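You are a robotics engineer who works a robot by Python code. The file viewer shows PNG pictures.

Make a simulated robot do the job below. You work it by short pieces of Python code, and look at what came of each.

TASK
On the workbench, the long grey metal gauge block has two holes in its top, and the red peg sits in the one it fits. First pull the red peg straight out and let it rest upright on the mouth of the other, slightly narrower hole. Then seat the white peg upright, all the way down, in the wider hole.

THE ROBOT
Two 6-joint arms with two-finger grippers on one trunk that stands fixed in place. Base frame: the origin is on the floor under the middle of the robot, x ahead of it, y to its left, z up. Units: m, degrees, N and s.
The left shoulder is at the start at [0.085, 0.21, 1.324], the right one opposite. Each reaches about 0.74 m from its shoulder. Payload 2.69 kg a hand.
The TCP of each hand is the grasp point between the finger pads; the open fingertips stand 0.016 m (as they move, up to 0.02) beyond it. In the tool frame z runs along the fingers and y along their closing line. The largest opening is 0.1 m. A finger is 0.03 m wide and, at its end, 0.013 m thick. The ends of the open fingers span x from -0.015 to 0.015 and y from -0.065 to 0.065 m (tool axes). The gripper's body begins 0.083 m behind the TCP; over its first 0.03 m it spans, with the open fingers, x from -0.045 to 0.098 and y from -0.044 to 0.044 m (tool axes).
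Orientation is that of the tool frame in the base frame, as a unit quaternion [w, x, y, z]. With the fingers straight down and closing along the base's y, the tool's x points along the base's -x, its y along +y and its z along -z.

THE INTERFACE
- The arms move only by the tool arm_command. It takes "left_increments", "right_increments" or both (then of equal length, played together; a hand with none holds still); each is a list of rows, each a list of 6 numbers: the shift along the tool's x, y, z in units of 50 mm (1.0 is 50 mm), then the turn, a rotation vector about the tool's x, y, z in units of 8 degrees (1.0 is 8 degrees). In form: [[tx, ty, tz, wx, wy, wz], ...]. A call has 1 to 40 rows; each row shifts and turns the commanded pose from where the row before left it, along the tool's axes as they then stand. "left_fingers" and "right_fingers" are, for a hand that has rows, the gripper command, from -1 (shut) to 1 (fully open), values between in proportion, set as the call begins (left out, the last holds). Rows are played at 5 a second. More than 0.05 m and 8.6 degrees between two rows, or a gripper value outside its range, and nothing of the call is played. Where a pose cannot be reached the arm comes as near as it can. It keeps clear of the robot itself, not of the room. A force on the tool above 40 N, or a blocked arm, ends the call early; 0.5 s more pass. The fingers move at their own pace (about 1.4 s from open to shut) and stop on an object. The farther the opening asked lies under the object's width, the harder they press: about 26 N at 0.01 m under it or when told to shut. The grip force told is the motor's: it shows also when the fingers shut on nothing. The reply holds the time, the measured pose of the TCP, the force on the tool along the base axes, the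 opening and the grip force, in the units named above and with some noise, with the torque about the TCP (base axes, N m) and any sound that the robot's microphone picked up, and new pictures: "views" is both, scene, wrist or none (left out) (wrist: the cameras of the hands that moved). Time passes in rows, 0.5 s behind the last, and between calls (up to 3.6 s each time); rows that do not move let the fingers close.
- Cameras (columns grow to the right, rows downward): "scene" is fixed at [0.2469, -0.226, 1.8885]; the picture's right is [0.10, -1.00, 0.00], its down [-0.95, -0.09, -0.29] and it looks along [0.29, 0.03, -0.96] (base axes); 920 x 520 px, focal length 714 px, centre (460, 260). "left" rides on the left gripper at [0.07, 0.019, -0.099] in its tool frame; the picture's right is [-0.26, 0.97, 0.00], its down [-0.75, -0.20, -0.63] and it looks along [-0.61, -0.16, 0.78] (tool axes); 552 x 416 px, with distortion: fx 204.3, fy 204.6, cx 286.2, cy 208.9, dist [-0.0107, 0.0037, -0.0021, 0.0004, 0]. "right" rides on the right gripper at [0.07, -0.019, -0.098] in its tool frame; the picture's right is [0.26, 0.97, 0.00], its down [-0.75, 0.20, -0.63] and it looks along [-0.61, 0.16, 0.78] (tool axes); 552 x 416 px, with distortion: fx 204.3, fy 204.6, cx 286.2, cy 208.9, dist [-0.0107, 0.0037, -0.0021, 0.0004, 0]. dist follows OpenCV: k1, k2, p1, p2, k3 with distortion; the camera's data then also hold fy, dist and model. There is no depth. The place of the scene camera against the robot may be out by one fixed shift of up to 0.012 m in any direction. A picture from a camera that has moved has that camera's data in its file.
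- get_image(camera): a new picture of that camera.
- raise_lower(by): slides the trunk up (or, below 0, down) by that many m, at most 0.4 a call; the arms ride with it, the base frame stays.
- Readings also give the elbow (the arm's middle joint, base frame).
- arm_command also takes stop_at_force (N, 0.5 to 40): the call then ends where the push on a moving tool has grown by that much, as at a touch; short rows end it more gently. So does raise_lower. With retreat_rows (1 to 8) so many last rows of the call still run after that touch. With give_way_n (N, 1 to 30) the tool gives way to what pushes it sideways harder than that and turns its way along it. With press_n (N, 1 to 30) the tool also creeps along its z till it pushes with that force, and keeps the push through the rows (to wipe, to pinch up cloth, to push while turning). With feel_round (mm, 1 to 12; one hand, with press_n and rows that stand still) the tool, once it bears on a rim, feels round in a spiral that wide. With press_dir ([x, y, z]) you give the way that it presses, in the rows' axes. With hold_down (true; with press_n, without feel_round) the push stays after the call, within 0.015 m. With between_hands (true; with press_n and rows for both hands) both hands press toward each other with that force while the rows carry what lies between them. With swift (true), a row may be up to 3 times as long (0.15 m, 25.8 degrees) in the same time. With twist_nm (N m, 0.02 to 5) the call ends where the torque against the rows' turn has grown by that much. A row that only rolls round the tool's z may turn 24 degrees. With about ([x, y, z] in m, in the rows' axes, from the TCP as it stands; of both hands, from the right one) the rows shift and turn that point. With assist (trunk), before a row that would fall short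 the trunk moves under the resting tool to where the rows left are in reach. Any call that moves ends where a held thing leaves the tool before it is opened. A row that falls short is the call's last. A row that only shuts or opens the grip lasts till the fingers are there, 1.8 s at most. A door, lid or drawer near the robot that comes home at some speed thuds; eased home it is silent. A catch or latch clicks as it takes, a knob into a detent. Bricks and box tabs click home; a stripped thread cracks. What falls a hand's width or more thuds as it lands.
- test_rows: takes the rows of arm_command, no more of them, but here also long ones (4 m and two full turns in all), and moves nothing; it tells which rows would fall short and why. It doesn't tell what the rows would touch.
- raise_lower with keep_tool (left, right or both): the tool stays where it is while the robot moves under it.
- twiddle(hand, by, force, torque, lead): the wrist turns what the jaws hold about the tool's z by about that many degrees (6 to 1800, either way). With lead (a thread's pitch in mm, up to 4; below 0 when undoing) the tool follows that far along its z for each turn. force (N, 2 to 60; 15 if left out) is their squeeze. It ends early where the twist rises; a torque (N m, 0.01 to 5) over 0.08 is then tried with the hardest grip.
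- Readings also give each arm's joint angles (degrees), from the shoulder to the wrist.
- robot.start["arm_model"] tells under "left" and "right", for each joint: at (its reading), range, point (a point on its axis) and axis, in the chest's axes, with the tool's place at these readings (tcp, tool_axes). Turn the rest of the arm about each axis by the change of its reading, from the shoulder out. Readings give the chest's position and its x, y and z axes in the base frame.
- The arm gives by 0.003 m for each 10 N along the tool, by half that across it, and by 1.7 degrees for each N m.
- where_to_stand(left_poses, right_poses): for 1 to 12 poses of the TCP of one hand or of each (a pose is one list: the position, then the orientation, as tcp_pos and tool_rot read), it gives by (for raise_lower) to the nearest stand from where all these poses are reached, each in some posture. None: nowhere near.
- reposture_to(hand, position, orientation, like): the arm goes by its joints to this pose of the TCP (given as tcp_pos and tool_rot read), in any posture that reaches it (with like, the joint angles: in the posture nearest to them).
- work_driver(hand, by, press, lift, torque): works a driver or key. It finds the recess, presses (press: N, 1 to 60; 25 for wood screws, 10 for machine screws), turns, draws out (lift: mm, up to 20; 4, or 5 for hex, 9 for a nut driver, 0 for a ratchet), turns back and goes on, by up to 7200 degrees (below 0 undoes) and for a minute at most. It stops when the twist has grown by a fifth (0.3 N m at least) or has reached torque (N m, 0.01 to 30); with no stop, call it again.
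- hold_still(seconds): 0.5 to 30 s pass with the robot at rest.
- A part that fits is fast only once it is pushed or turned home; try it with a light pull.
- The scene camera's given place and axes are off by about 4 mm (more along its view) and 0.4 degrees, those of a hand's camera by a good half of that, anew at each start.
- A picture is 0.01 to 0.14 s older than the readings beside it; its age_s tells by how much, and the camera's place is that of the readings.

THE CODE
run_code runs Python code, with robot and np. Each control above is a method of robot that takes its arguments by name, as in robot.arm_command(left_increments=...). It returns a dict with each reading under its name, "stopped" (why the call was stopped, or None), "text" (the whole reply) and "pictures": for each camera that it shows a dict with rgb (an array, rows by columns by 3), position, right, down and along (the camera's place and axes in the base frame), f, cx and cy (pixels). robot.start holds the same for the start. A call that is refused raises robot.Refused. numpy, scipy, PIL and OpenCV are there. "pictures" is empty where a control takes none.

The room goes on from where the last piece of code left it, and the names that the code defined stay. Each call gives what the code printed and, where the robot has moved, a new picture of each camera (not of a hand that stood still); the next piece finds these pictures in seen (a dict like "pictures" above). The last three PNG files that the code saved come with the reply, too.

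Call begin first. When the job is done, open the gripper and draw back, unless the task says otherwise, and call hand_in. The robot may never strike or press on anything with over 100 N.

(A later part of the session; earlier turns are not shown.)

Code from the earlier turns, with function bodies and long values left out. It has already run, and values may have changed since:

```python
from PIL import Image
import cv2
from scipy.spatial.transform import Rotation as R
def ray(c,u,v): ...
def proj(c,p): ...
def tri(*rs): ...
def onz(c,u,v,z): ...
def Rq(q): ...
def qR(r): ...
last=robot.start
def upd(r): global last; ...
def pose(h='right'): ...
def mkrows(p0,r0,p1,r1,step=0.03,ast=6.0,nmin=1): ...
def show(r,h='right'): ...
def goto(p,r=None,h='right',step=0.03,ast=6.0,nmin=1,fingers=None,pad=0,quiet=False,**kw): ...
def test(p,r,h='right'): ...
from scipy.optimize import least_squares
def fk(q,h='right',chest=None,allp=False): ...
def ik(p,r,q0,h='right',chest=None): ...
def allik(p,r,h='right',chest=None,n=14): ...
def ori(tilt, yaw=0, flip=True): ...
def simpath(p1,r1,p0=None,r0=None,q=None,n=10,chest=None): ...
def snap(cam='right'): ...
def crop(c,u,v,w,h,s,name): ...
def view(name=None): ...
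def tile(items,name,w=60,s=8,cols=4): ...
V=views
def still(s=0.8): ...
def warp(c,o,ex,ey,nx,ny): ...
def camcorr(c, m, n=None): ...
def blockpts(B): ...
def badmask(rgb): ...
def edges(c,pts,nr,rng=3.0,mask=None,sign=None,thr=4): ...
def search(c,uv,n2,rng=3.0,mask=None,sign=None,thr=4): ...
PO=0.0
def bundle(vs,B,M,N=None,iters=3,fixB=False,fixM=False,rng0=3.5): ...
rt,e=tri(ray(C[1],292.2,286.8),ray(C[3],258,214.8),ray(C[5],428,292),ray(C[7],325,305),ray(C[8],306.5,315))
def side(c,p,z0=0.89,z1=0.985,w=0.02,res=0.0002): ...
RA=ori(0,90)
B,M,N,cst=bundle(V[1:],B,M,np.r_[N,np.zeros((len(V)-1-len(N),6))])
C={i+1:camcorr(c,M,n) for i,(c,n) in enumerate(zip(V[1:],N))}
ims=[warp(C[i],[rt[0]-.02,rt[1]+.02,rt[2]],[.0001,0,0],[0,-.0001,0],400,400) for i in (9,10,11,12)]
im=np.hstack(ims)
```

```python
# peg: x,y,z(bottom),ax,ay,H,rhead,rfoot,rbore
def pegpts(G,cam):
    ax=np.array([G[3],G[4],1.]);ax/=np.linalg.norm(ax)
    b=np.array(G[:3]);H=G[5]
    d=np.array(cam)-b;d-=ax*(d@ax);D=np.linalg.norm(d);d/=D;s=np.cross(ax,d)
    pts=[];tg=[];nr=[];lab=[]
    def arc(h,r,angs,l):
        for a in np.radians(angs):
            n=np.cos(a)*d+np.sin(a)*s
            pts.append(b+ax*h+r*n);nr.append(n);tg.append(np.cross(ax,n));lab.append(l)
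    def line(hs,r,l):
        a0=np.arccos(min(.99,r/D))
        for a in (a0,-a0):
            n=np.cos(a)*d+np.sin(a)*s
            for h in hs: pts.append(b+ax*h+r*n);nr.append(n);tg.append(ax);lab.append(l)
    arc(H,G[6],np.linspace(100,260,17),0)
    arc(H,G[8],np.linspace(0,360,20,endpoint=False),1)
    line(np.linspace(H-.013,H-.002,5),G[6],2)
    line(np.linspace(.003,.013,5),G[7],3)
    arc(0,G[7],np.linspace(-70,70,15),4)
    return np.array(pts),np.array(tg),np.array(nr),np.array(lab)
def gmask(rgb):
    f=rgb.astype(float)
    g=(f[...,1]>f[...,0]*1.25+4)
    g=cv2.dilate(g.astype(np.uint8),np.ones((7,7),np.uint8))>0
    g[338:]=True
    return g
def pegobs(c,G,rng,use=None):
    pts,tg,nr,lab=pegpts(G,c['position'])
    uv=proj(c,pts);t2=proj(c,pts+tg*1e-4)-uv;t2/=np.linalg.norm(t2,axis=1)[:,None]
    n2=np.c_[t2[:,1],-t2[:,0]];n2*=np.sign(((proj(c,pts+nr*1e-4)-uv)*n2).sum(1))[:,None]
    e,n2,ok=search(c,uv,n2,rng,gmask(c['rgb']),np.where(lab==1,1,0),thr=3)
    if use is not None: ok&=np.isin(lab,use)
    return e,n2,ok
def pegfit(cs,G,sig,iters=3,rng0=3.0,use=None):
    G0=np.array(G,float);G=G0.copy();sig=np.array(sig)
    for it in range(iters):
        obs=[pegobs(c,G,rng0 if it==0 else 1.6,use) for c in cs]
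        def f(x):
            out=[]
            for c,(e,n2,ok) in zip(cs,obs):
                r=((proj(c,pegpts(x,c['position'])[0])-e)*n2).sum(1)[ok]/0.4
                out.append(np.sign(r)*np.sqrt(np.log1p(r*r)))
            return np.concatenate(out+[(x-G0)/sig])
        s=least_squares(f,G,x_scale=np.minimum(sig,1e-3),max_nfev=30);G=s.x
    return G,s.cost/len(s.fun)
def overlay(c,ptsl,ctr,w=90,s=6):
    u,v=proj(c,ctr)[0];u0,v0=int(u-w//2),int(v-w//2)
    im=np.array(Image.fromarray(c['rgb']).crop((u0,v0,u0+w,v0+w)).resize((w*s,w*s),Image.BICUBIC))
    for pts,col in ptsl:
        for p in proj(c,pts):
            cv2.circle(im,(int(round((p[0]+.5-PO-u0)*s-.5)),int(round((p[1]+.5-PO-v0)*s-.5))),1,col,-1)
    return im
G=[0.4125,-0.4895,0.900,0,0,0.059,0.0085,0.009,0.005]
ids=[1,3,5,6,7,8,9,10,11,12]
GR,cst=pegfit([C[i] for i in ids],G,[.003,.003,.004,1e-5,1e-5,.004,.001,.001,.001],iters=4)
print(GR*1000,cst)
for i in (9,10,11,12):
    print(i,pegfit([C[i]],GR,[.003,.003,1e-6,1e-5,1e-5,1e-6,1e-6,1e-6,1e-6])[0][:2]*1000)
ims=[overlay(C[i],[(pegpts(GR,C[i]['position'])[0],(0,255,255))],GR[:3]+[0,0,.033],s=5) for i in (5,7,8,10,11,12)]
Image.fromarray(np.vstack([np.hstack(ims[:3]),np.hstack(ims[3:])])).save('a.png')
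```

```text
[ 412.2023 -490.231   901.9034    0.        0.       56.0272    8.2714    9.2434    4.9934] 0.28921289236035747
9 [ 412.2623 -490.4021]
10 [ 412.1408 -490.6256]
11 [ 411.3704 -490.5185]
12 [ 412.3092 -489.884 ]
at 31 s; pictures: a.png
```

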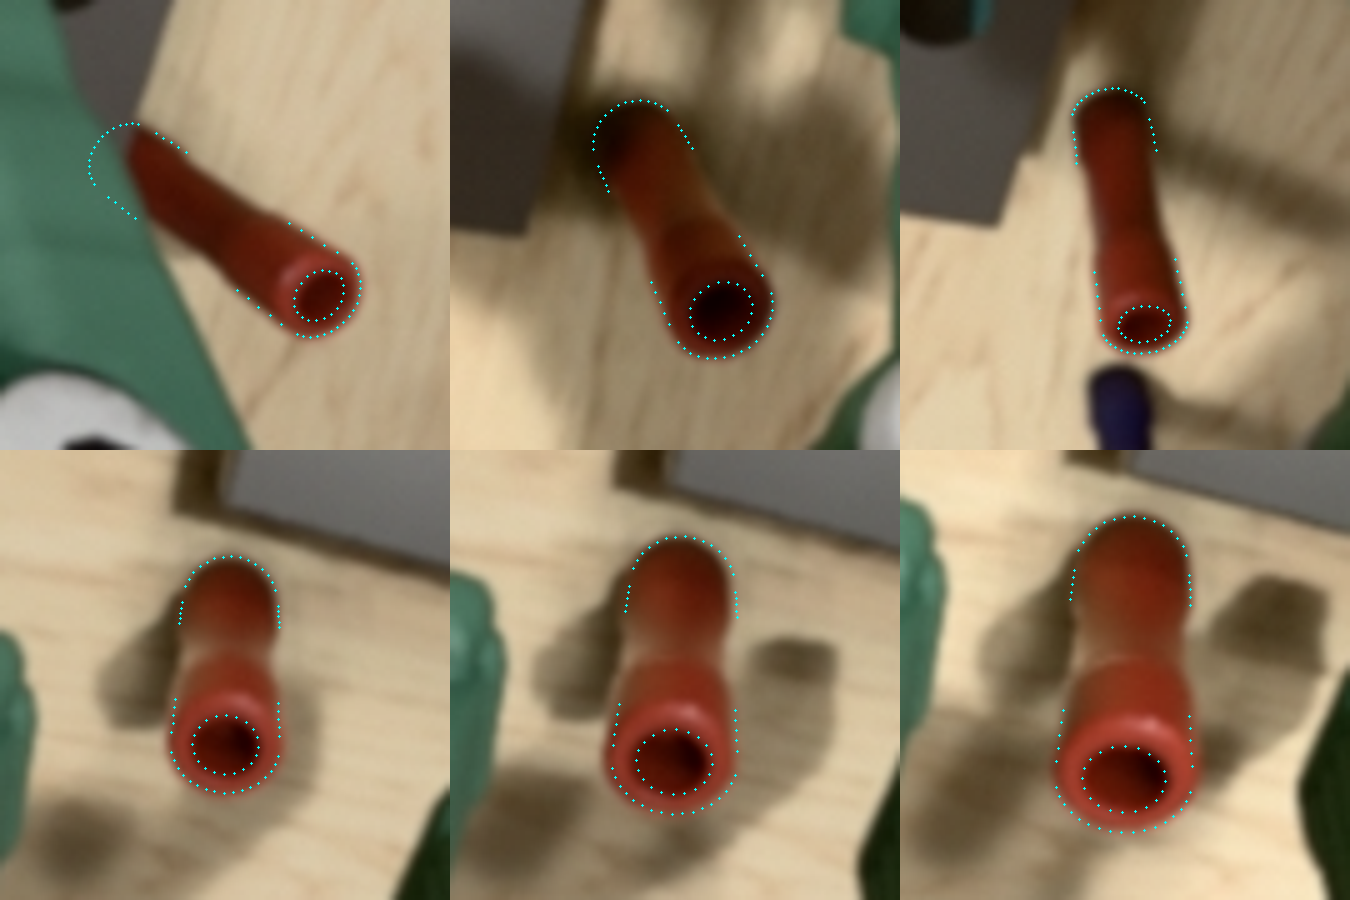

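```python
def mean_pose(n=3,h='right'):
    ps=[];qs=[]
    for i in range(n):
        r=upd(robot.arm_command(**{h+'_increments':[[0]*6]})) if i==0 else upd(robot.get_image(camera=h))
        ps.append(r[h+'_tcp_pos']);qs.append(Rq(r[h+'_tool_rot']))
    return np.mean(ps,0),R.concatenate(qs).mean()
def fine(p,r,tol=0.0004,n=4,gain=0.8,**kw):
    for i in range(n):
        p0,r0=mean_pose()
        e=np.array(p)-p0;rv=(r*r0.inv()).as_rotvec()
        print('  err mm',e*1000,'deg',np.degrees(rv))
        if np.linalg.norm(e)<tol and np.degrees(np.linalg.norm(rv))<0.25: break
        if i==n-1: break
        rows=mkrows(p0,r0,p0+e*gain,R.from_rotvec(rv*gain)*r0,step=0.004,ast=1,nmin=2)+[[0]*6]
        upd(robot.arm_command(right_increments=rows,**kw))
    return p0,r0
goto([0.4122,-0.4902,0.949],RA,pad=1,step=0.004,fingers=-0.35,stop_at_force=5)
fine([0.4122,-0.4902,0.949],RA,n=5)
c=view('a.png')
```

```text
t 32.3 stopped None pos [0.4129, -0.488, 0.9472] rot [-0.002, 0.709, 0.705, 0.0] F [-0.4, -0.3, -1.5] T [0.01, -0.02, 0.02] gap 0.0323 gf 0.0 J [19.9, 54.8, 0.0, 57.4, -128.4, 89.5, -110.1]
Traceback (most recent call last):
  File "code19", line 19, in <module>
    fine([0.4122,-0.4902,0.949],RA,n=5)
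    ~~~~^^^^^^^^^^^^^^^^^^^^^^^^^^^^^^^
  File "code19", line 10, in fine
    p0,r0=mean_pose()
          ~~~~~~~~~^^
  File "code19", line 6, in mean_pose
    ps.append(r[h+'_tcp_pos']);qs.append(Rq(r[h+'_tool_rot']))
              ~^^^^^^^^^^^^^^
KeyError: 'right_tcp_pos'
at 33 s; pictures: scene, right
```

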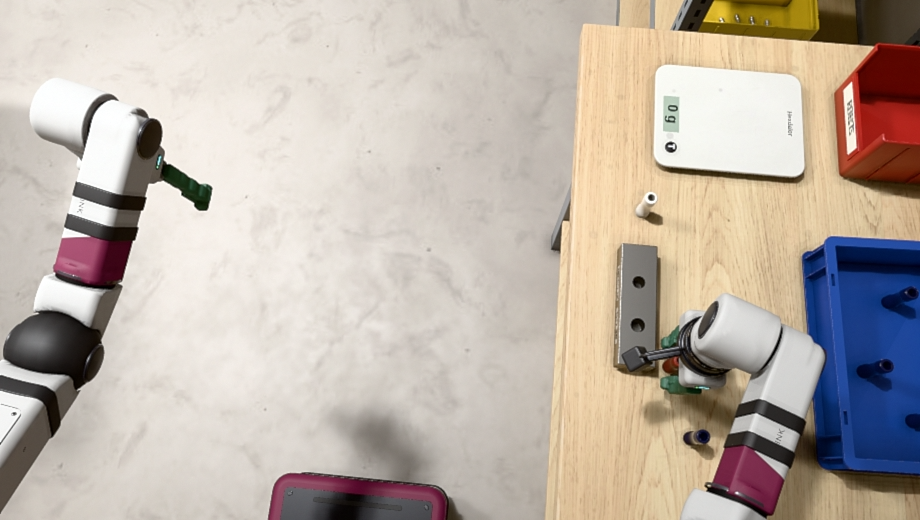

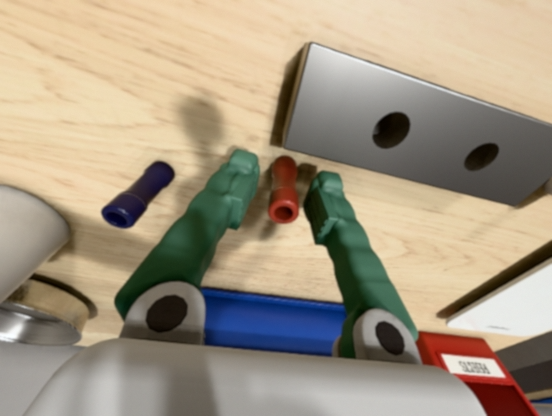

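```python
def mean_pose(n=3,h='right'):
    ps=[];qs=[]
    for i in range(n):
        r=still(0.5)
        ps.append(r[h+'_tcp_pos']);qs.append(Rq(r[h+'_tool_rot']))
    return np.mean(ps,0),R.concatenate(qs).mean()
upd(robot.hold_still(seconds=0.5))
for i in range(4): show(still(0.5))
fine([0.4122,-0.4902,0.949],RA,n=6)
c=view('a.png')
```

```text
t 33.6 stopped None pos [0.4129, -0.4881, 0.9474] rot [-0.002, 0.709, 0.705, 0.0] F [0.1, 0.3, 0.1] T [0.02, 0.02, -0.01] gap 0.0323 gf 0.0 J [19.9, 54.9, 0.0, 57.5, -128.4, 89.6, -110.1]
t 34.1 stopped None pos [0.4129, -0.4881, 0.9474] rot [-0.002, 0.709, 0.705, 0.0] F [0.1, 0.2, -0.7] T [0.01, -0.01, -0.02] gap 0.0323 gf 0.1 J [19.9, 54.9, 0.0, 57.5, -128.4, 89.6, -110.1]
t 34.6 stopped None pos [0.4129, -0.4881, 0.9474] rot [-0.002, 0.709, 0.705, 0.0] F [0.4, 0.4, 0.0] T [-0.01, -0.02, 0.01] gap 0.0323 gf 0.1 J [19.9, 54.9, 0.0, 57.5, -128.4, 89.6, -110.1]
t 35.2 stopped None pos [0.4129, -0.4881, 0.9474] rot [-0.002, 0.709, 0.705, 0.0] F [-0.4, 0.1, 0.1] T [-0.01, 0.03, -0.03] gap 0.0323 gf 0.2 J [19.9, 54.9, 0.0, 57.5, -128.4, 89.6, -110.1]
  err mm [-0.7 -2.1  1.6] deg [-0.1621 -0.1621  0.3242]
  err mm [ 0.2    -0.9667  0.5   ] deg [-0.1351  0.1891  0.1621]
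  err mm [ 0.2     1.8    -0.0667] deg [-0.1621  0.1621  0.1621]
  err mm [-0.1333 -0.5333  1.2333] deg [ 0.324 -0.054 -0.27 ]
  err mm [ 1.1667  0.5333 -1.0333] deg [-0.1081 -0.1621 -0.3242]
  err mm [-1.7333 -0.2667 -0.4   ] deg [-0.1621 -0.1621  0.1621]
at 48 s; pictures: scene, a.png
```

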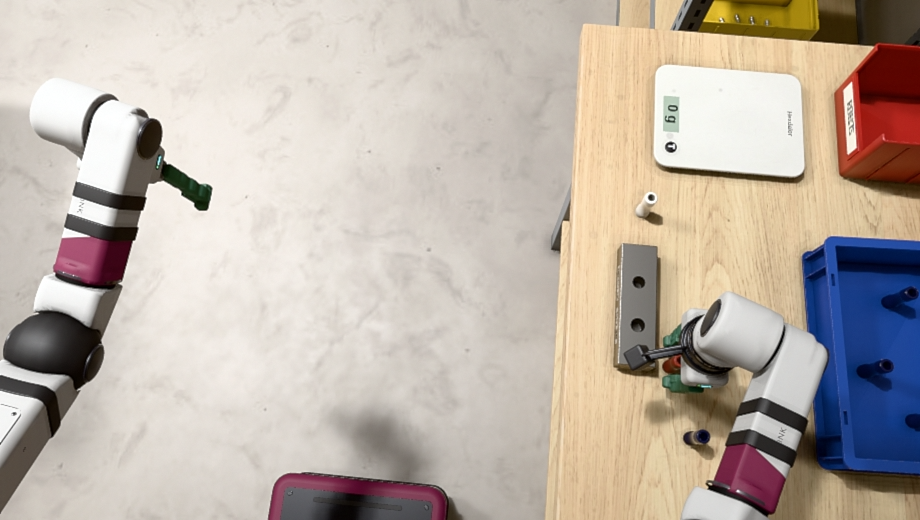

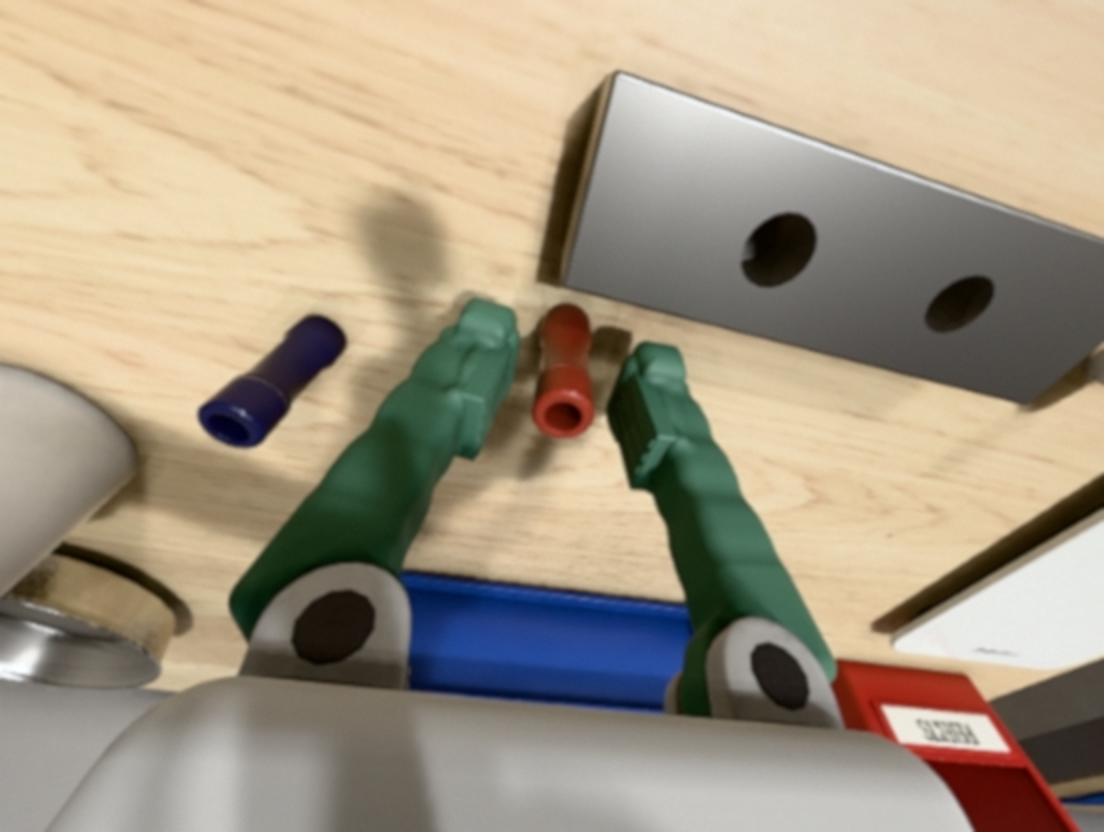

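```python
def locate(c,rng0=3.0):
    # camera pose from the block (block fixed), weak prior on the reading
    n=np.zeros(6);pts,nr,lab=blockpts(B);mk=badmask(c['rgb'])|c.get('mask',False)
    for it in range(3):
        e,n2,ok=edges(camcorr(c,M,n),pts,nr,rng0 if it==0 else 1.6,mk,np.where(lab>=4,1,0))
        def f(x):
            r=((proj(camcorr(c,M,x),pts)-e)*n2).sum(1)[ok]/0.4
            return np.r_[np.sign(r)*np.sqrt(np.log1p(r*r)),x[:3]/.0007,x[3:]/.0025]
        n=least_squares(f,n,x_scale=1e-3).x
    return camcorr(c,M,n),n
def campt(c,pc): return c['position']+np.stack([c['right'],c['down'],c['along']],1)@pc
def incam(c,p): return np.stack([c['right'],c['down'],c['along']],0)@(np.array(p)-c['position'])
c0=camcorr(V[-1],M);TC=incam(c0,V[-1]['tcp']);print(TC)
def vis():
    c=snap();cc,n=locate(c);return cc
def wrow(d):
    return [*map(float,pose()[1].inv().apply(np.array(d)/1000)/0.05),0,0,0]
for d in ([0,0,0],[0,0,0],[-.5,0,0],[-.5,0,0],[-.5,0,0],[-.5,0,0],[0,0,.01],[0,0,.01],[.5,0,0],[.5,0,0],[0,.5,0],[0,-.5,0]):
    r=upd(robot.arm_command(right_increments=[wrow(d),[0]*6,[0]*6]))
    cc=vis()
    print(d,np.array(r['right_tcp_pos'])*1000,'vis',np.round(campt(cc,TC)*1000,2),r['right_joint angles'],r['chest position'])
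```

```text
[-0.0017 -0.0076  0.1224]
[0, 0, 0] [ 413.9 -489.9  949.4] vis [ 413.34 -489.05  947.67] [20.4, 54.9, 0.0, 56.6, -128.5, 89.6, -110.6] [0.0014, -0.0001, 1.3163]
[0, 0, 0] [ 413.9 -489.9  949.4] vis [ 413.34 -489.07  947.66] [20.4, 54.9, 0.0, 56.6, -128.5, 89.6, -110.6] [0.0014, -0.0001, 1.3163]
[-0.5, 0, 0] [ 412.6 -490.1  948.9] vis [ 412.97 -488.6   948.09] [20.3, 55.0, 0.0, 56.9, -128.4, 89.7, -110.5] [0.0013, 0.0, 1.3163]
[-0.5, 0, 0] [ 412.3 -490.6  948.9] vis [ 412.29 -488.8   947.67] [20.1, 55.1, 0.0, 57.0, -128.3, 89.6, -110.4] [0.0014, -0.0001, 1.3163]
[-0.5, 0, 0] [ 411.8 -489.9  949.3] vis [ 411.58 -488.47  948.37] [19.9, 55.2, 0.0, 57.5, -128.1, 89.7, -110.2] [0.0014, -0.0001, 1.3163]
[-0.5, 0, 0] [ 410.  -490.3  949.4] vis [ 410.54 -488.84  947.74] [19.7, 55.2, 0.0, 57.5, -128.0, 89.6, -110.2] [0.0014, -0.0001, 1.3163]
[0, 0, 0.01] [ 410.3 -490.1  949.4] vis [ 410.81 -488.69  947.64] [19.7, 55.2, 0.0, 57.5, -128.0, 89.6, -110.2] [0.0014, -0.0001, 1.3163]
[0, 0, 0.01] [ 410.3 -490.1  949.4] vis [ 410.78 -488.68  947.6 ] [19.7, 55.2, 0.0, 57.5, -128.0, 89.6, -110.2] [0.0014, -0.0001, 1.3163]
[0.5, 0, 0] [ 410.2 -490.2  949.4] vis [ 410.78 -488.73  947.61] [19.7, 55.2, 0.0, 57.5, -128.0, 89.6, -110.2] [0.0014, -0.0001, 1.3163]
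[0.5, 0, 0] [ 411.9 -490.   950. ] vis [ 410.97 -488.86  948.52] [19.8, 55.3, 0.0, 57.6, -128.0, 89.7, -110.2] [0.0014, -0.0001, 1.3163]
[0, 0.5, 0] [ 412.6 -488.6  950.4] vis [ 412.24 -487.76  948.43] [20.0, 55.1, 0.0, 57.5, -128.2, 89.8, -110.1] [0.0015, 0.0, 1.3163]
[0, -0.5, 0] [ 412.4 -488.7  950.4] vis [ 412.08 -487.91  948.4 ] [20.0, 55.1, 0.0, 57.5, -128.2, 89.8, -110.2] [0.0014, -0.0001, 1.3163]
at 57 s; pictures: scene
```

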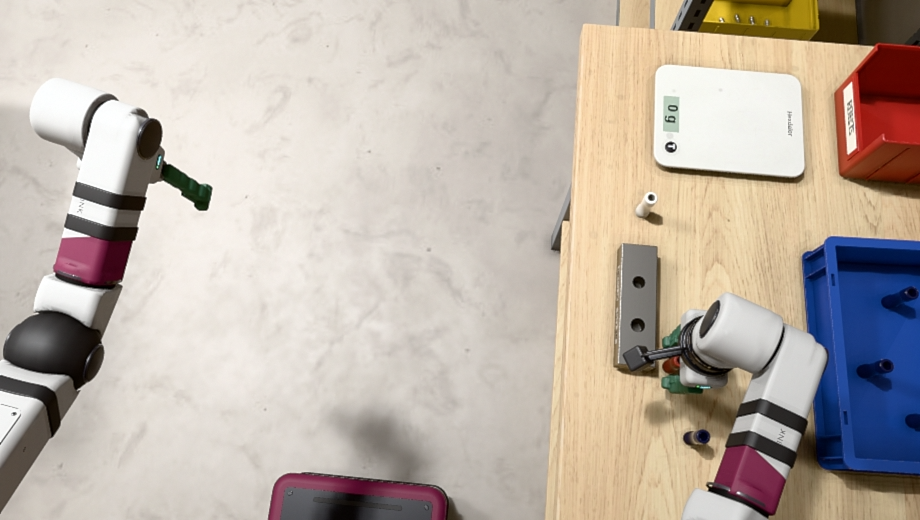

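```python
TCs=np.array([incam(C[i],V[i]['tcp']) for i in C]);print(TCs.mean(0)*1000,TCs.std(0)*1000)
TC=TCs.mean(0)
upd(robot.arm_command(right_increments=[wrow([0,-1.0,-1.0]),[0]*6,[0]*6]))
cc=vis();print('tcp',campt(cc,TC)*1000)
SH=[.003,.003,1e-6,1e-5,1e-5,1e-6,1e-6,1e-6,1e-6]
print('peg',pegfit([cc],GR,SH)[0][:3]*1000)
r=upd(robot.arm_command(right_increments=[[0]*6]*3,right_fingers=-0.6));show(r)
c1=vis();print('peg',pegfit([c1],GR,SH)[0][:3]*1000)
r=upd(robot.arm_command(right_increments=[[0]*6]*5,right_fingers=-1));show(r)
c2=vis();G2=pegfit([c2],GR,[.003,.003,1e-6,.03,.03,1e-6,1e-6,1e-6,1e-6])[0];print('peg',G2*1000,'tcp',campt(c2,TC)*1000)
Image.fromarray(np.hstack([overlay(c,[(pegpts(GR,c['position'])[0],(0,255,255))],GR[:3]+[0,0,.033]) for c in (cc,c1,c2)])).save('a.png')
```

```text
[ -2.0166  -6.5621 122.3919] [0.5102 1.1568 0.7354]
tcp [ 411.8102 -490.7045  948.7194]
peg [ 412.342  -490.0272  901.9034]
t 58.7 stopped None pos [0.4117, -0.491, 0.9487] rot [0.001, 0.709, 0.706, 0.003] F [-0.2, -0.4, 1.1] T [0.0, 0.04, 0.0] gap 0.0203 gf 0.1 J [19.7, 55.3, 0.0, 57.2, -127.7, 89.0, -110.5]
peg [ 412.3202 -489.9265  901.9034]
t 60.3 stopped None pos [0.4118, -0.4911, 0.9488] rot [0.001, 0.709, 0.706, 0.003] F [-0.6, -0.7, -0.4] T [-0.02, -0.03, -0.02] gap 0.0174 gf 26.7 J [19.7, 55.2, 0.0, 57.4, -127.8, 89.1, -110.4]
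peg [ 412.2631 -489.799   901.9034  -12.4601   -4.4638   56.0272    8.2714    9.2434    4.9934] tcp [ 411.9364 -490.0034  948.2047]
at 60 s; pictures: scene, right, a.png
```

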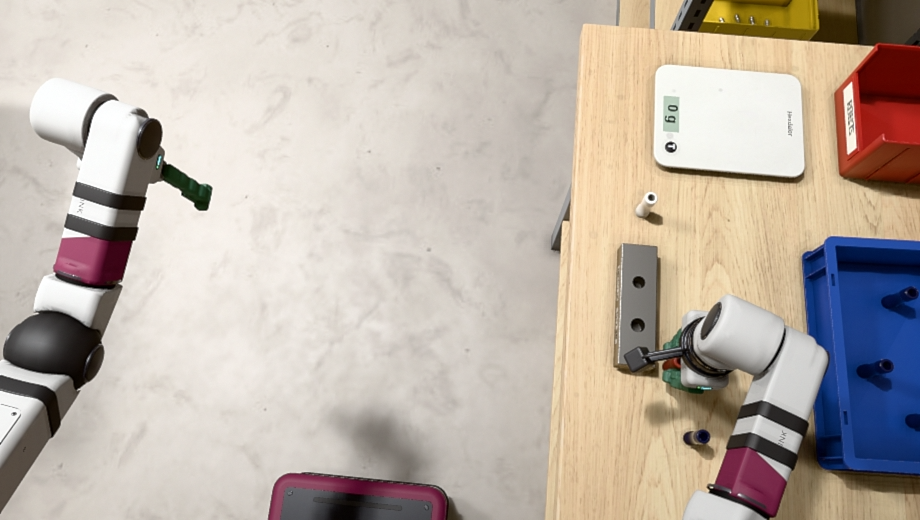

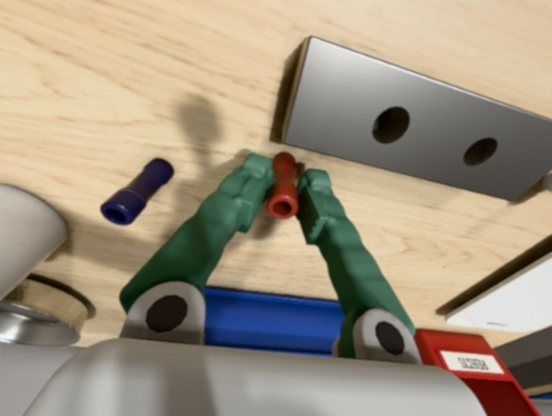

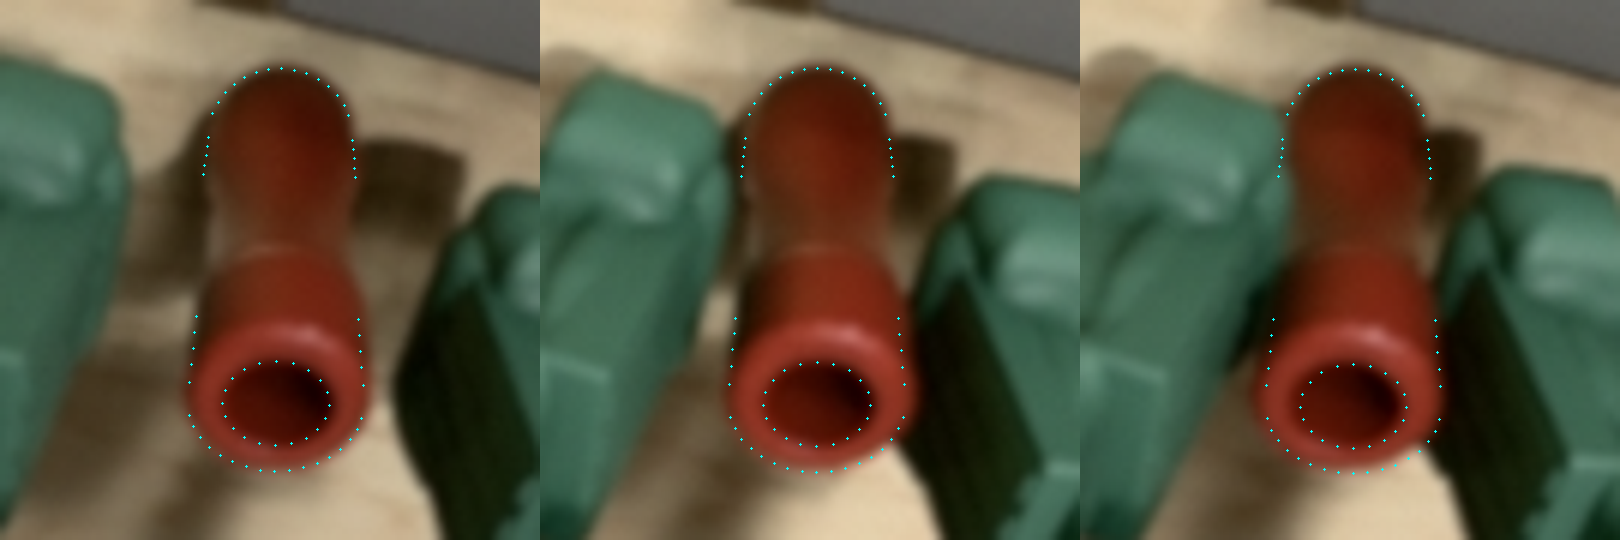

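```python
Rz=R.from_euler('z',B[3])
HN=B[:3]+Rz.apply([B[6],B[10],0]);HF=B[:3]+Rz.apply([B[7],B[10],0]);print(HN,HF)
pbR=incam(c2,G2[:3]);ptR=incam(c2,G2[:3]+G2[5]*np.array([G2[3],G2[4],1]))
p0,r0=pose()
goto(p0+[0,0,0.06],r0,step=0.006)
goto([HF[0],HF[1],1.005],RA,step=0.012,pad=2)
def heldG(cc,pb,pt,G):
    b=campt(cc,pb);t=campt(cc,pt);a=(t-b)/(t-b)[2]
    g=np.array(G);g[:3]=b;g[3:5]=a[:2];return g
def pegmask(cc,g,grow=3):
    m=np.zeros(cc['rgb'].shape[:2],np.uint8)
    uv=proj(cc,pegpts(g,cc['position'])[0])
    cv2.fillConvexPoly(m,cv2.convexHull(np.round(uv).astype(np.int32)),1)
    return cv2.dilate(m,np.ones((2*grow+1,2*grow+1),np.uint8))>0
def visheld(pb,pt,G):
    c=snap();c0=camcorr(c,M);c['mask']=pegmask(c0,heldG(c0,pb,pt,G))
    cc,n=locate(c);return cc,heldG(cc,pb,pt,G)
still()
cc,g=visheld(pbR,ptR,GR);print('pred',g[:5]*1000)
g2,cs=pegfit([cc],g,[.003,.003,1e-6,.03,.03,1e-6,1e-6,1e-6,1e-6]);print('fit',g2[:5]*1000,cs)
Image.fromarray(overlay(cc,[(pegpts(g2,cc['position'])[0],(0,255,255)),(blockpts(B)[0],(255,255,0))],g[:3]+[0,0,.01],w=140,s=7)).save('a.png')
```

```text
[ 0.4593 -0.4392  0.934 ] [ 0.519  -0.4392  0.934 ]
t 62.6 stopped None pos [0.4132, -0.4917, 1.0088] rot [0.001, 0.709, 0.706, 0.003] F [0.2, -0.1, -0.5] T [0.01, -0.01, 0.01] gap 0.0174 gf 25.8 J [20.8, 61.4, 0.0, 64.3, -122.6, 96.5, -106.1]
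t 65.3 stopped None pos [0.5184, -0.4375, 1.0048] rot [0.0, 0.709, 0.705, -0.001] F [0.4, -0.9, 0.1] T [0.02, 0.02, 0.01] gap 0.0174 gf 25.3 J [45.5, 45.9, 0.0, 39.5, -144.6, 95.1, -111.0]
pred [ 517.2669 -437.2804  958.5953   -2.7369    6.4008]
fit [ 517.1842 -436.6908  958.5953   -5.2175   -4.9399] 0.2160155720471059
at 66 s; pictures: scene, right, a.png
```

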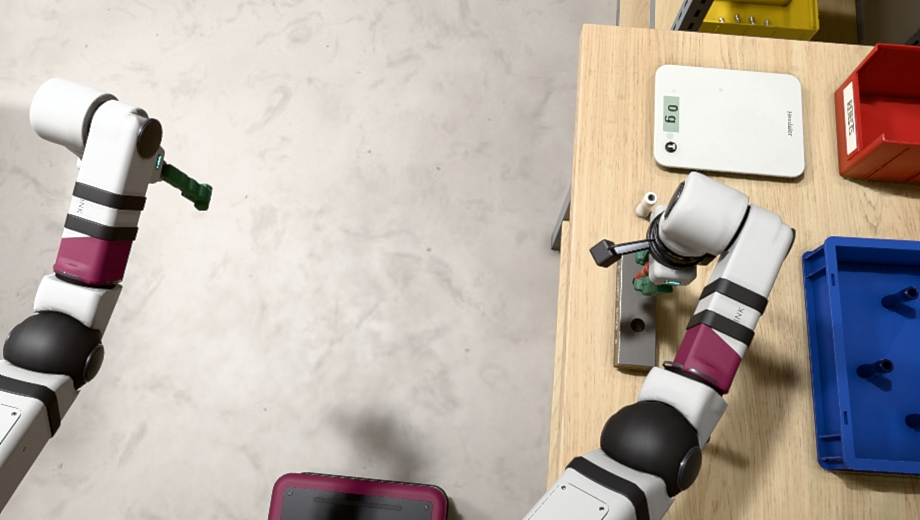

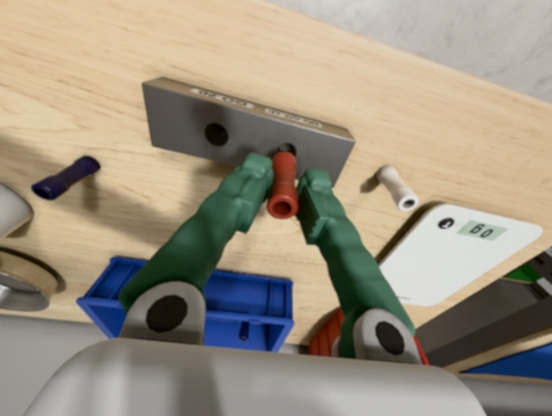

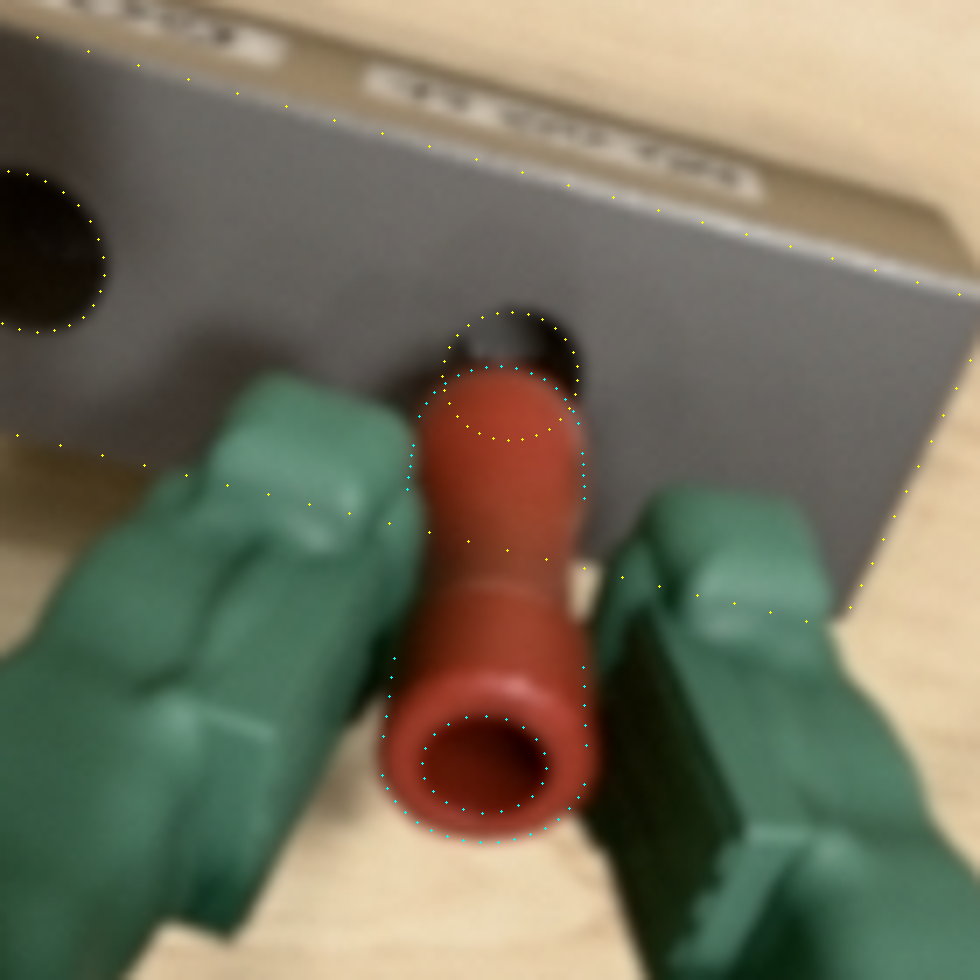

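```python
pbR2=incam(cc,g2[:3]);ptR2=incam(cc,g2[:3]+g2[5]*np.array([g2[3],g2[4],1]))
print(pegfit([cc],g,[.003,.003,1e-6,.03,.03,1e-6,1e-3,1e-3,1e-3])[0]*1000)
pb=(pbR+pbR2)/2;pt=(ptR+ptR2)/2
def nudge(d,n=1,pad=2,**kw):
    return upd(robot.arm_command(right_increments=[wrow(np.array(d)/n)]*n+[[0]*6]*pad,**kw))
def servo(target,pb,pt,G,tol=0.3,n=10,gain=0.7,ztol=0.8):
    for i in range(n):
        cc,g=visheld(pb,pt,G)
        e=(np.array(target)-g[:3])*1000
        print(' err',np.round(e,2),'tilt',np.round(np.degrees(g[3:5]),2),'F',last['right_wrist_force'])
        if (np.linalg.norm(e[:2])<tol and abs(e[2])<ztol) or i==n-1:break
        nudge(e*gain,n=max(1,int(np.linalg.norm(e)/3)))
    return cc,g
cc,g=visheld(pb,pt,GR)
nudge((HF+[0,0,.008]-g[:3])*1000,n=6)
cc,g=servo(HF+[0,0,.004],pb,pt,GR)
Image.fromarray(overlay(cc,[(pegpts(g,cc['position'])[0],(0,255,255)),(blockpts(B)[0],(255,255,0))],g[:3]+[0,0,.01],w=140,s=7)).save('a.png')
```

```text
[ 517.2154 -436.3145  958.5953   -4.9574  -11.8229   56.0272    8.4075    9.0254    5.1841]
 err [-0.44 -0.35 -3.46] tilt [-0.29  0.13] F [0.2, -1.0, 0.2]
 err [-0.68 -0.07 -1.39] tilt [-0.25  0.04] F [0.4, 1.1, 0.4]
 err [0.4  0.2  0.09] tilt [-0.19  0.01] F [0.2, 0.0, -0.2]
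 err [ 0.26  0.17 -0.12] tilt [-0.2   0.02] F [0.8, 0.1, 0.5]
 err [ 0.21  0.22 -0.03] tilt [-0.16 -0.02] F [-0.1, 0.5, -0.3]
 err [ 0.12  0.32 -0.73] tilt [-0.24 -0.06] F [-0.2, -0.3, 0.2]
 err [-0.88 -0.67  0.46] tilt [-0.32  0.  ] F [0.0, -0.4, 0.2]
 err [-0.74 -0.21 -0.24] tilt [-0.28  0.04] F [-0.6, 0.6, -0.5]
 err [0.14 0.11 0.03] tilt [-0.26  0.13] F [-0.4, -0.3, 0.3]
at 73 s; pictures: scene, right, a.png
```

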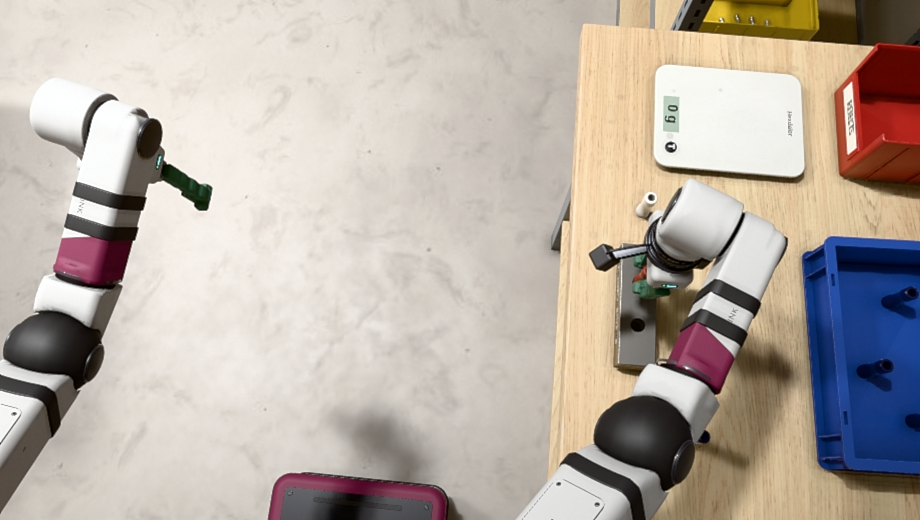

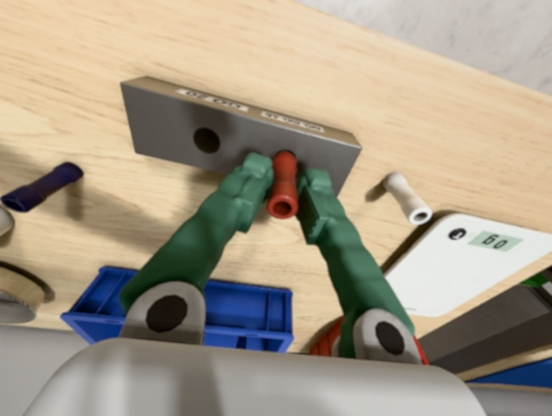

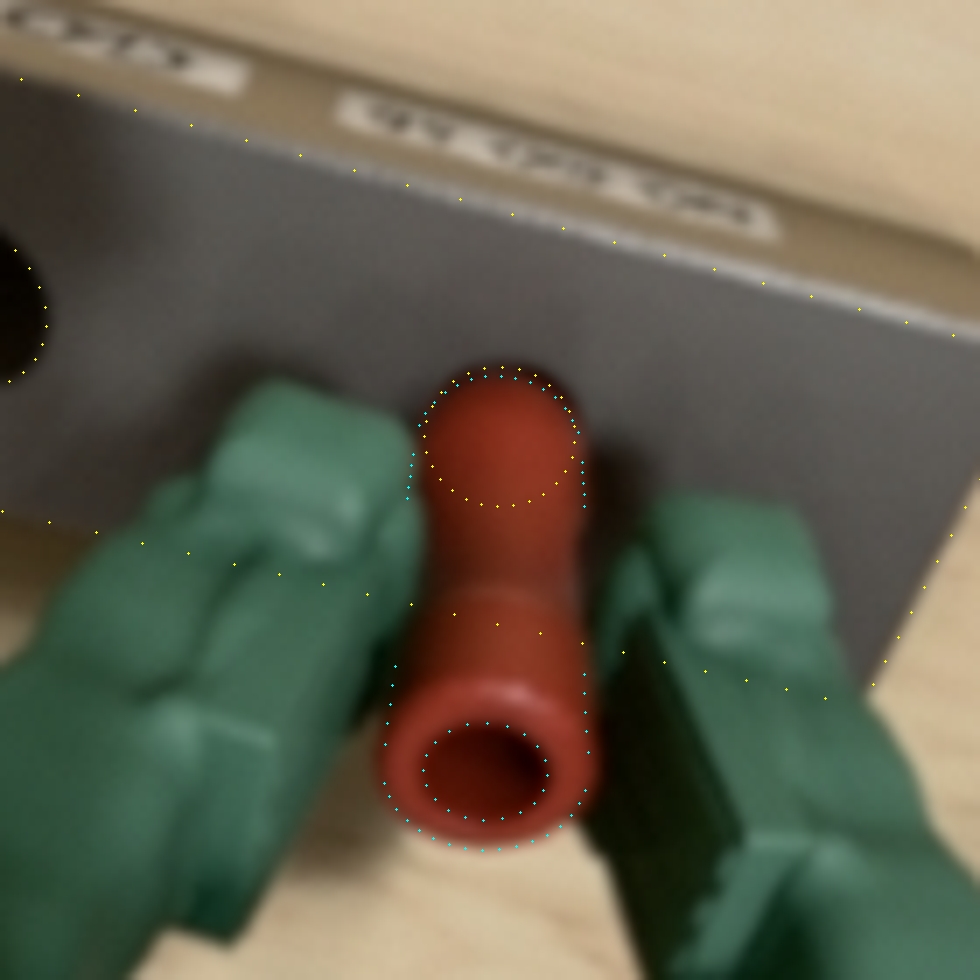

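```python
F0=np.array(still(1.0)['right_wrist_force']);print(F0)
for i in range(14):
    e=(HF-g[:3])*1000
    r=nudge([e[0]*.5,e[1]*.5,-0.7],pad=4)
    cc,g=visheld(pb,pt,GR)
    F=np.array(r['right_wrist_force'])-F0
    print(np.round((g[:3]-HF)*1000,2),'tilt',np.round(np.degrees(g[3:5]),2),'F',F,r['right_torque'],r['right_tcp_pos'])
    if F[2]>1.5:break
Image.fromarray(overlay(cc,[(pegpts(g,cc['position'])[0],(0,255,255)),(blockpts(B)[0],(255,255,0))],g[:3]+[0,0,.01],w=140,s=7)).save('a.png')
```

```text
[ 0.4 -0.8 -1.1]
[-0.75  0.3   3.03] tilt [-0.25  0.05] F [-0.1  0.9  0.7] [0.02, 0.01, 0.01] [0.5185, -0.44, 0.9835]
[-0.07 -0.04  2.52] tilt [-0.22  0.02] F [0.  0.8 1.7] [0.02, -0.02, -0.02] [0.5186, -0.4407, 0.9829]
at 77 s; pictures: scene, a.png
```

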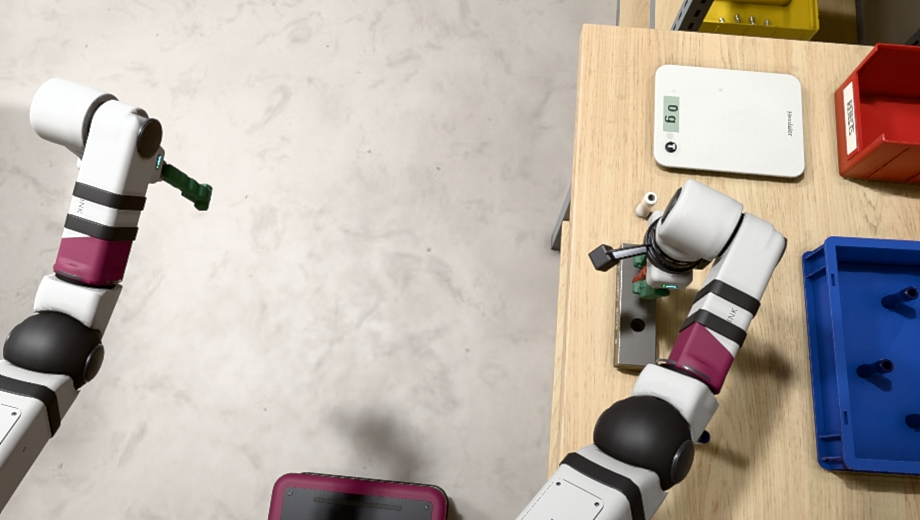

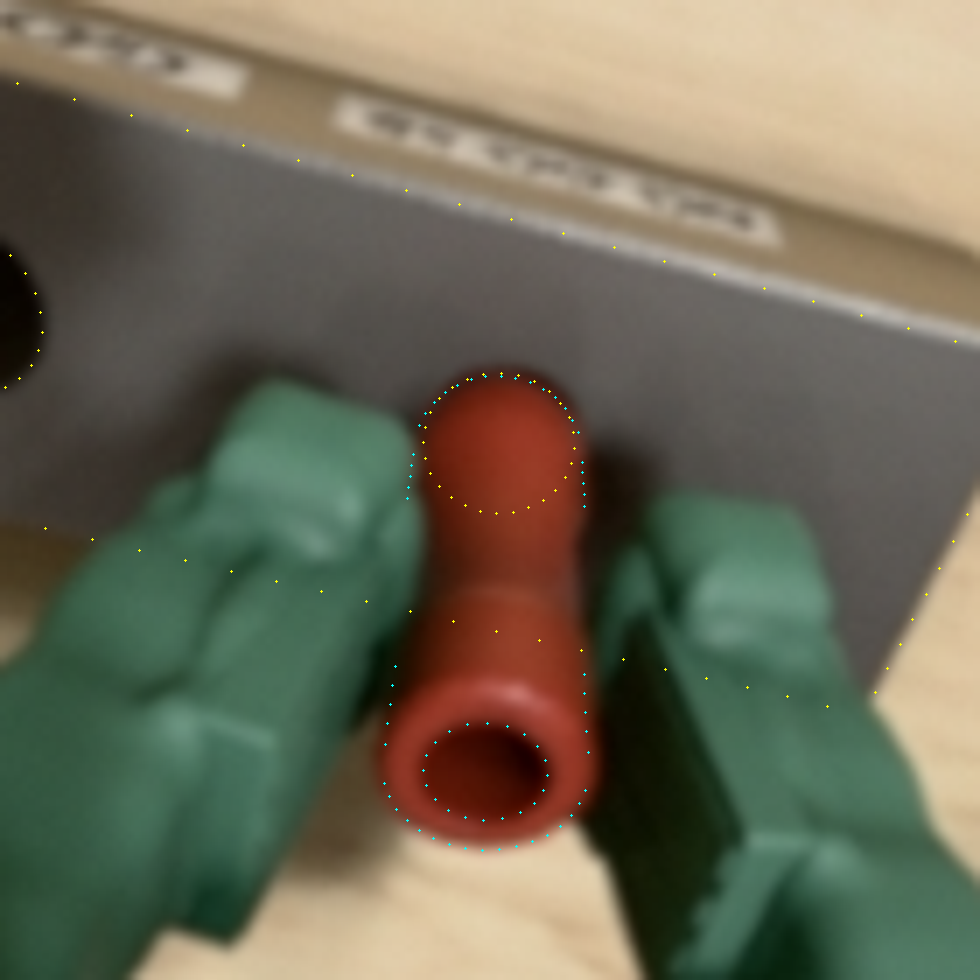

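```python
print([still(1.0)['right_wrist_force'] for i in range(3)])
for i in range(14):
    e=(HF-g[:3])*1000
    r=nudge([e[0]*.5,e[1]*.5,-0.6],pad=6)
    cc,g=visheld(pb,pt,GR)
    F=np.array(r['right_wrist_force'])
    print(np.round((g[:3]-HF)*1000,2),'tilt',np.round(np.degrees(g[3:5]),2),'F',F,r['right_torque'],r['right_tcp_pos'])
    if F[2]>2.2:break
print(still(1.5)['right_wrist_force'])
Image.fromarray(overlay(cc,[(pegpts(g,cc['position'])[0],(0,255,255)),(blockpts(B)[0],(255,255,0))],g[:3]+[0,0,.01],w=140,s=7)).save('a.png')
```

```text
[[0.2, -0.4, -0.5], [0.2, -0.3, -0.8], [0.9, -0.9, -0.4]]
[-0.15 -0.23  1.72] tilt [-0.26  0.11] F [ 0.8 -0.8  0.9] [-0.02, 0.03, 0.01] [0.5199, -0.4403, 0.982]
[-0.15 -0.17  1.71] tilt [-0.25  0.1 ] F [-0.1  0.  -0.1] [0.01, 0.0, -0.03] [0.5199, -0.4403, 0.982]
[-0.13  0.6   1.71] tilt [-0.23  0.12] F [-0.6  0.   2.5] [0.01, -0.02, 0.03] [0.5199, -0.4398, 0.9811]
[-0.2, -0.7, 2.6]
at 86 s; pictures: scene, a.png
```

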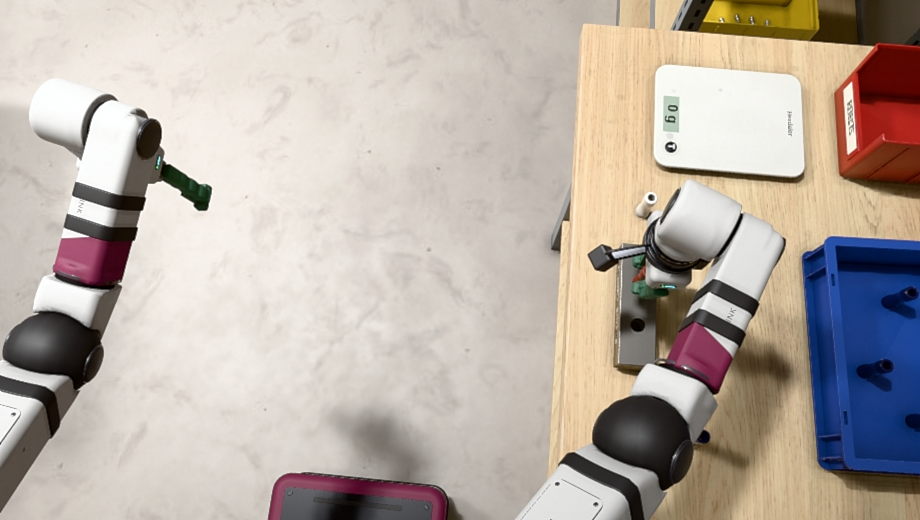

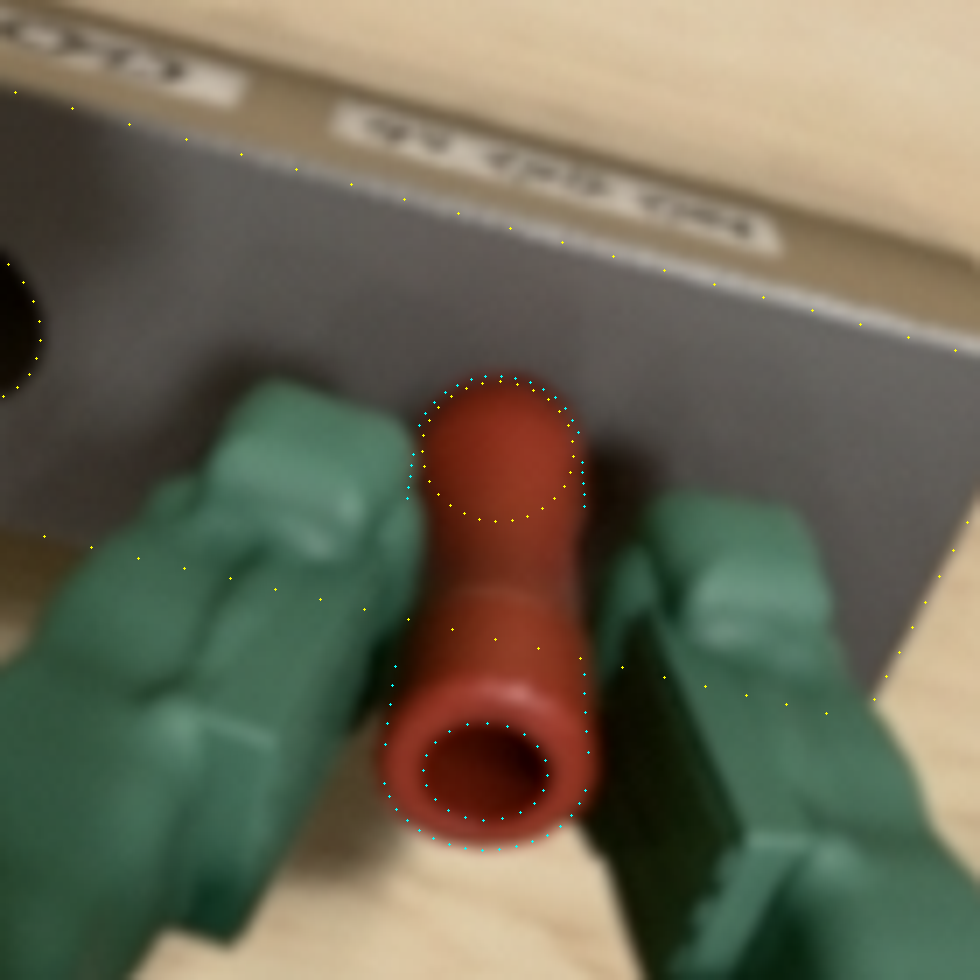

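```python
def rep(r):
    global cc,g
    cc,g=visheld(pb,pt,GR)
    F=np.array(r['right_wrist_force'])
    print(np.round((g[:3]-HF)*1000,2),'tilt',np.round(np.degrees(g[3:5]),2),'F',F,r['right_torque'],r['right_tcp_pos']);return F
F=rep(nudge([0,-0.3,1.0],pad=6))
for i in range(14):
    e=(HF-g[:3])*1000
    ok=np.linalg.norm(e[:2])<0.35
    if F[2]>1.5 and ok:break
    dz=0.8 if F[2]>1.5 else (-0.5 if ok or e[2]<-2.3 else 0)
    F=rep(nudge([e[0]*.6,e[1]*.6,dz],pad=6))
print(still(1.5)['right_wrist_force'])
```

```text
[0.12 0.65 1.6 ] tilt [-0.23  0.06] F [-0.2 -0.4  0.5] [0.0, 0.0, -0.03] [0.5202, -0.4397, 0.981]
[-0.51 -0.81  2.12] tilt [-0.26  0.  ] F [-0.2 -1.  -1.2] [0.04, -0.02, -0.01] [0.5181, -0.4402, 0.9823]
[0.63 0.12 1.71] tilt [-0.18  0.13] F [0.7 0.7 0.2] [-0.02, 0.0, -0.02] [0.5206, -0.4415, 0.9825]
[0.65 0.2  1.75] tilt [-0.19  0.13] F [-0.6  0.2 -0.2] [-0.01, -0.04, -0.02] [0.5206, -0.4415, 0.9825]
[-0.05 -0.09  2.45] tilt [-0.17 -0.04] F [-0.7 -0.3 -0.4] [-0.03, 0.01, 0.05] [0.5196, -0.44, 0.9821]
[-0.08 -0.08  2.42] tilt [-0.16 -0.04] F [-1.3 -0.3  0. ] [0.0, -0.01, 0.05] [0.5195, -0.44, 0.9821]
[-0.77 -0.23  1.62] tilt [-0.14 -0.07] F [-0.6 -0.4  0.9] [0.04, 0.01, -0.01] [0.5185, -0.441, 0.9816]
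[-0.82 -0.14  1.7 ] tilt [-0.16  0.01] F [0.9 0.5 2.5] [0.01, 0.01, -0.02] [0.5185, -0.441, 0.9816]
[-0.55 -0.05  1.65] tilt [-0.04  0.01] F [-0.5  0.   2.9] [-0.01, 0.06, 0.05] [0.5188, -0.4408, 0.9815]
[0.76 0.24 1.6 ] tilt [-0.23  0.05] F [0.4 0.3 0.2] [0.02, 0.0, -0.01] [0.5205, -0.4396, 0.9821]
[0.22 0.25 1.73] tilt [-0.36  0.05] F [0.8 0.2 1.6] [0.01, -0.04, 0.03] [0.52, -0.4396, 0.9822]
[1.7, 0.4, 1.3]
at 104 s; pictures: scene
```

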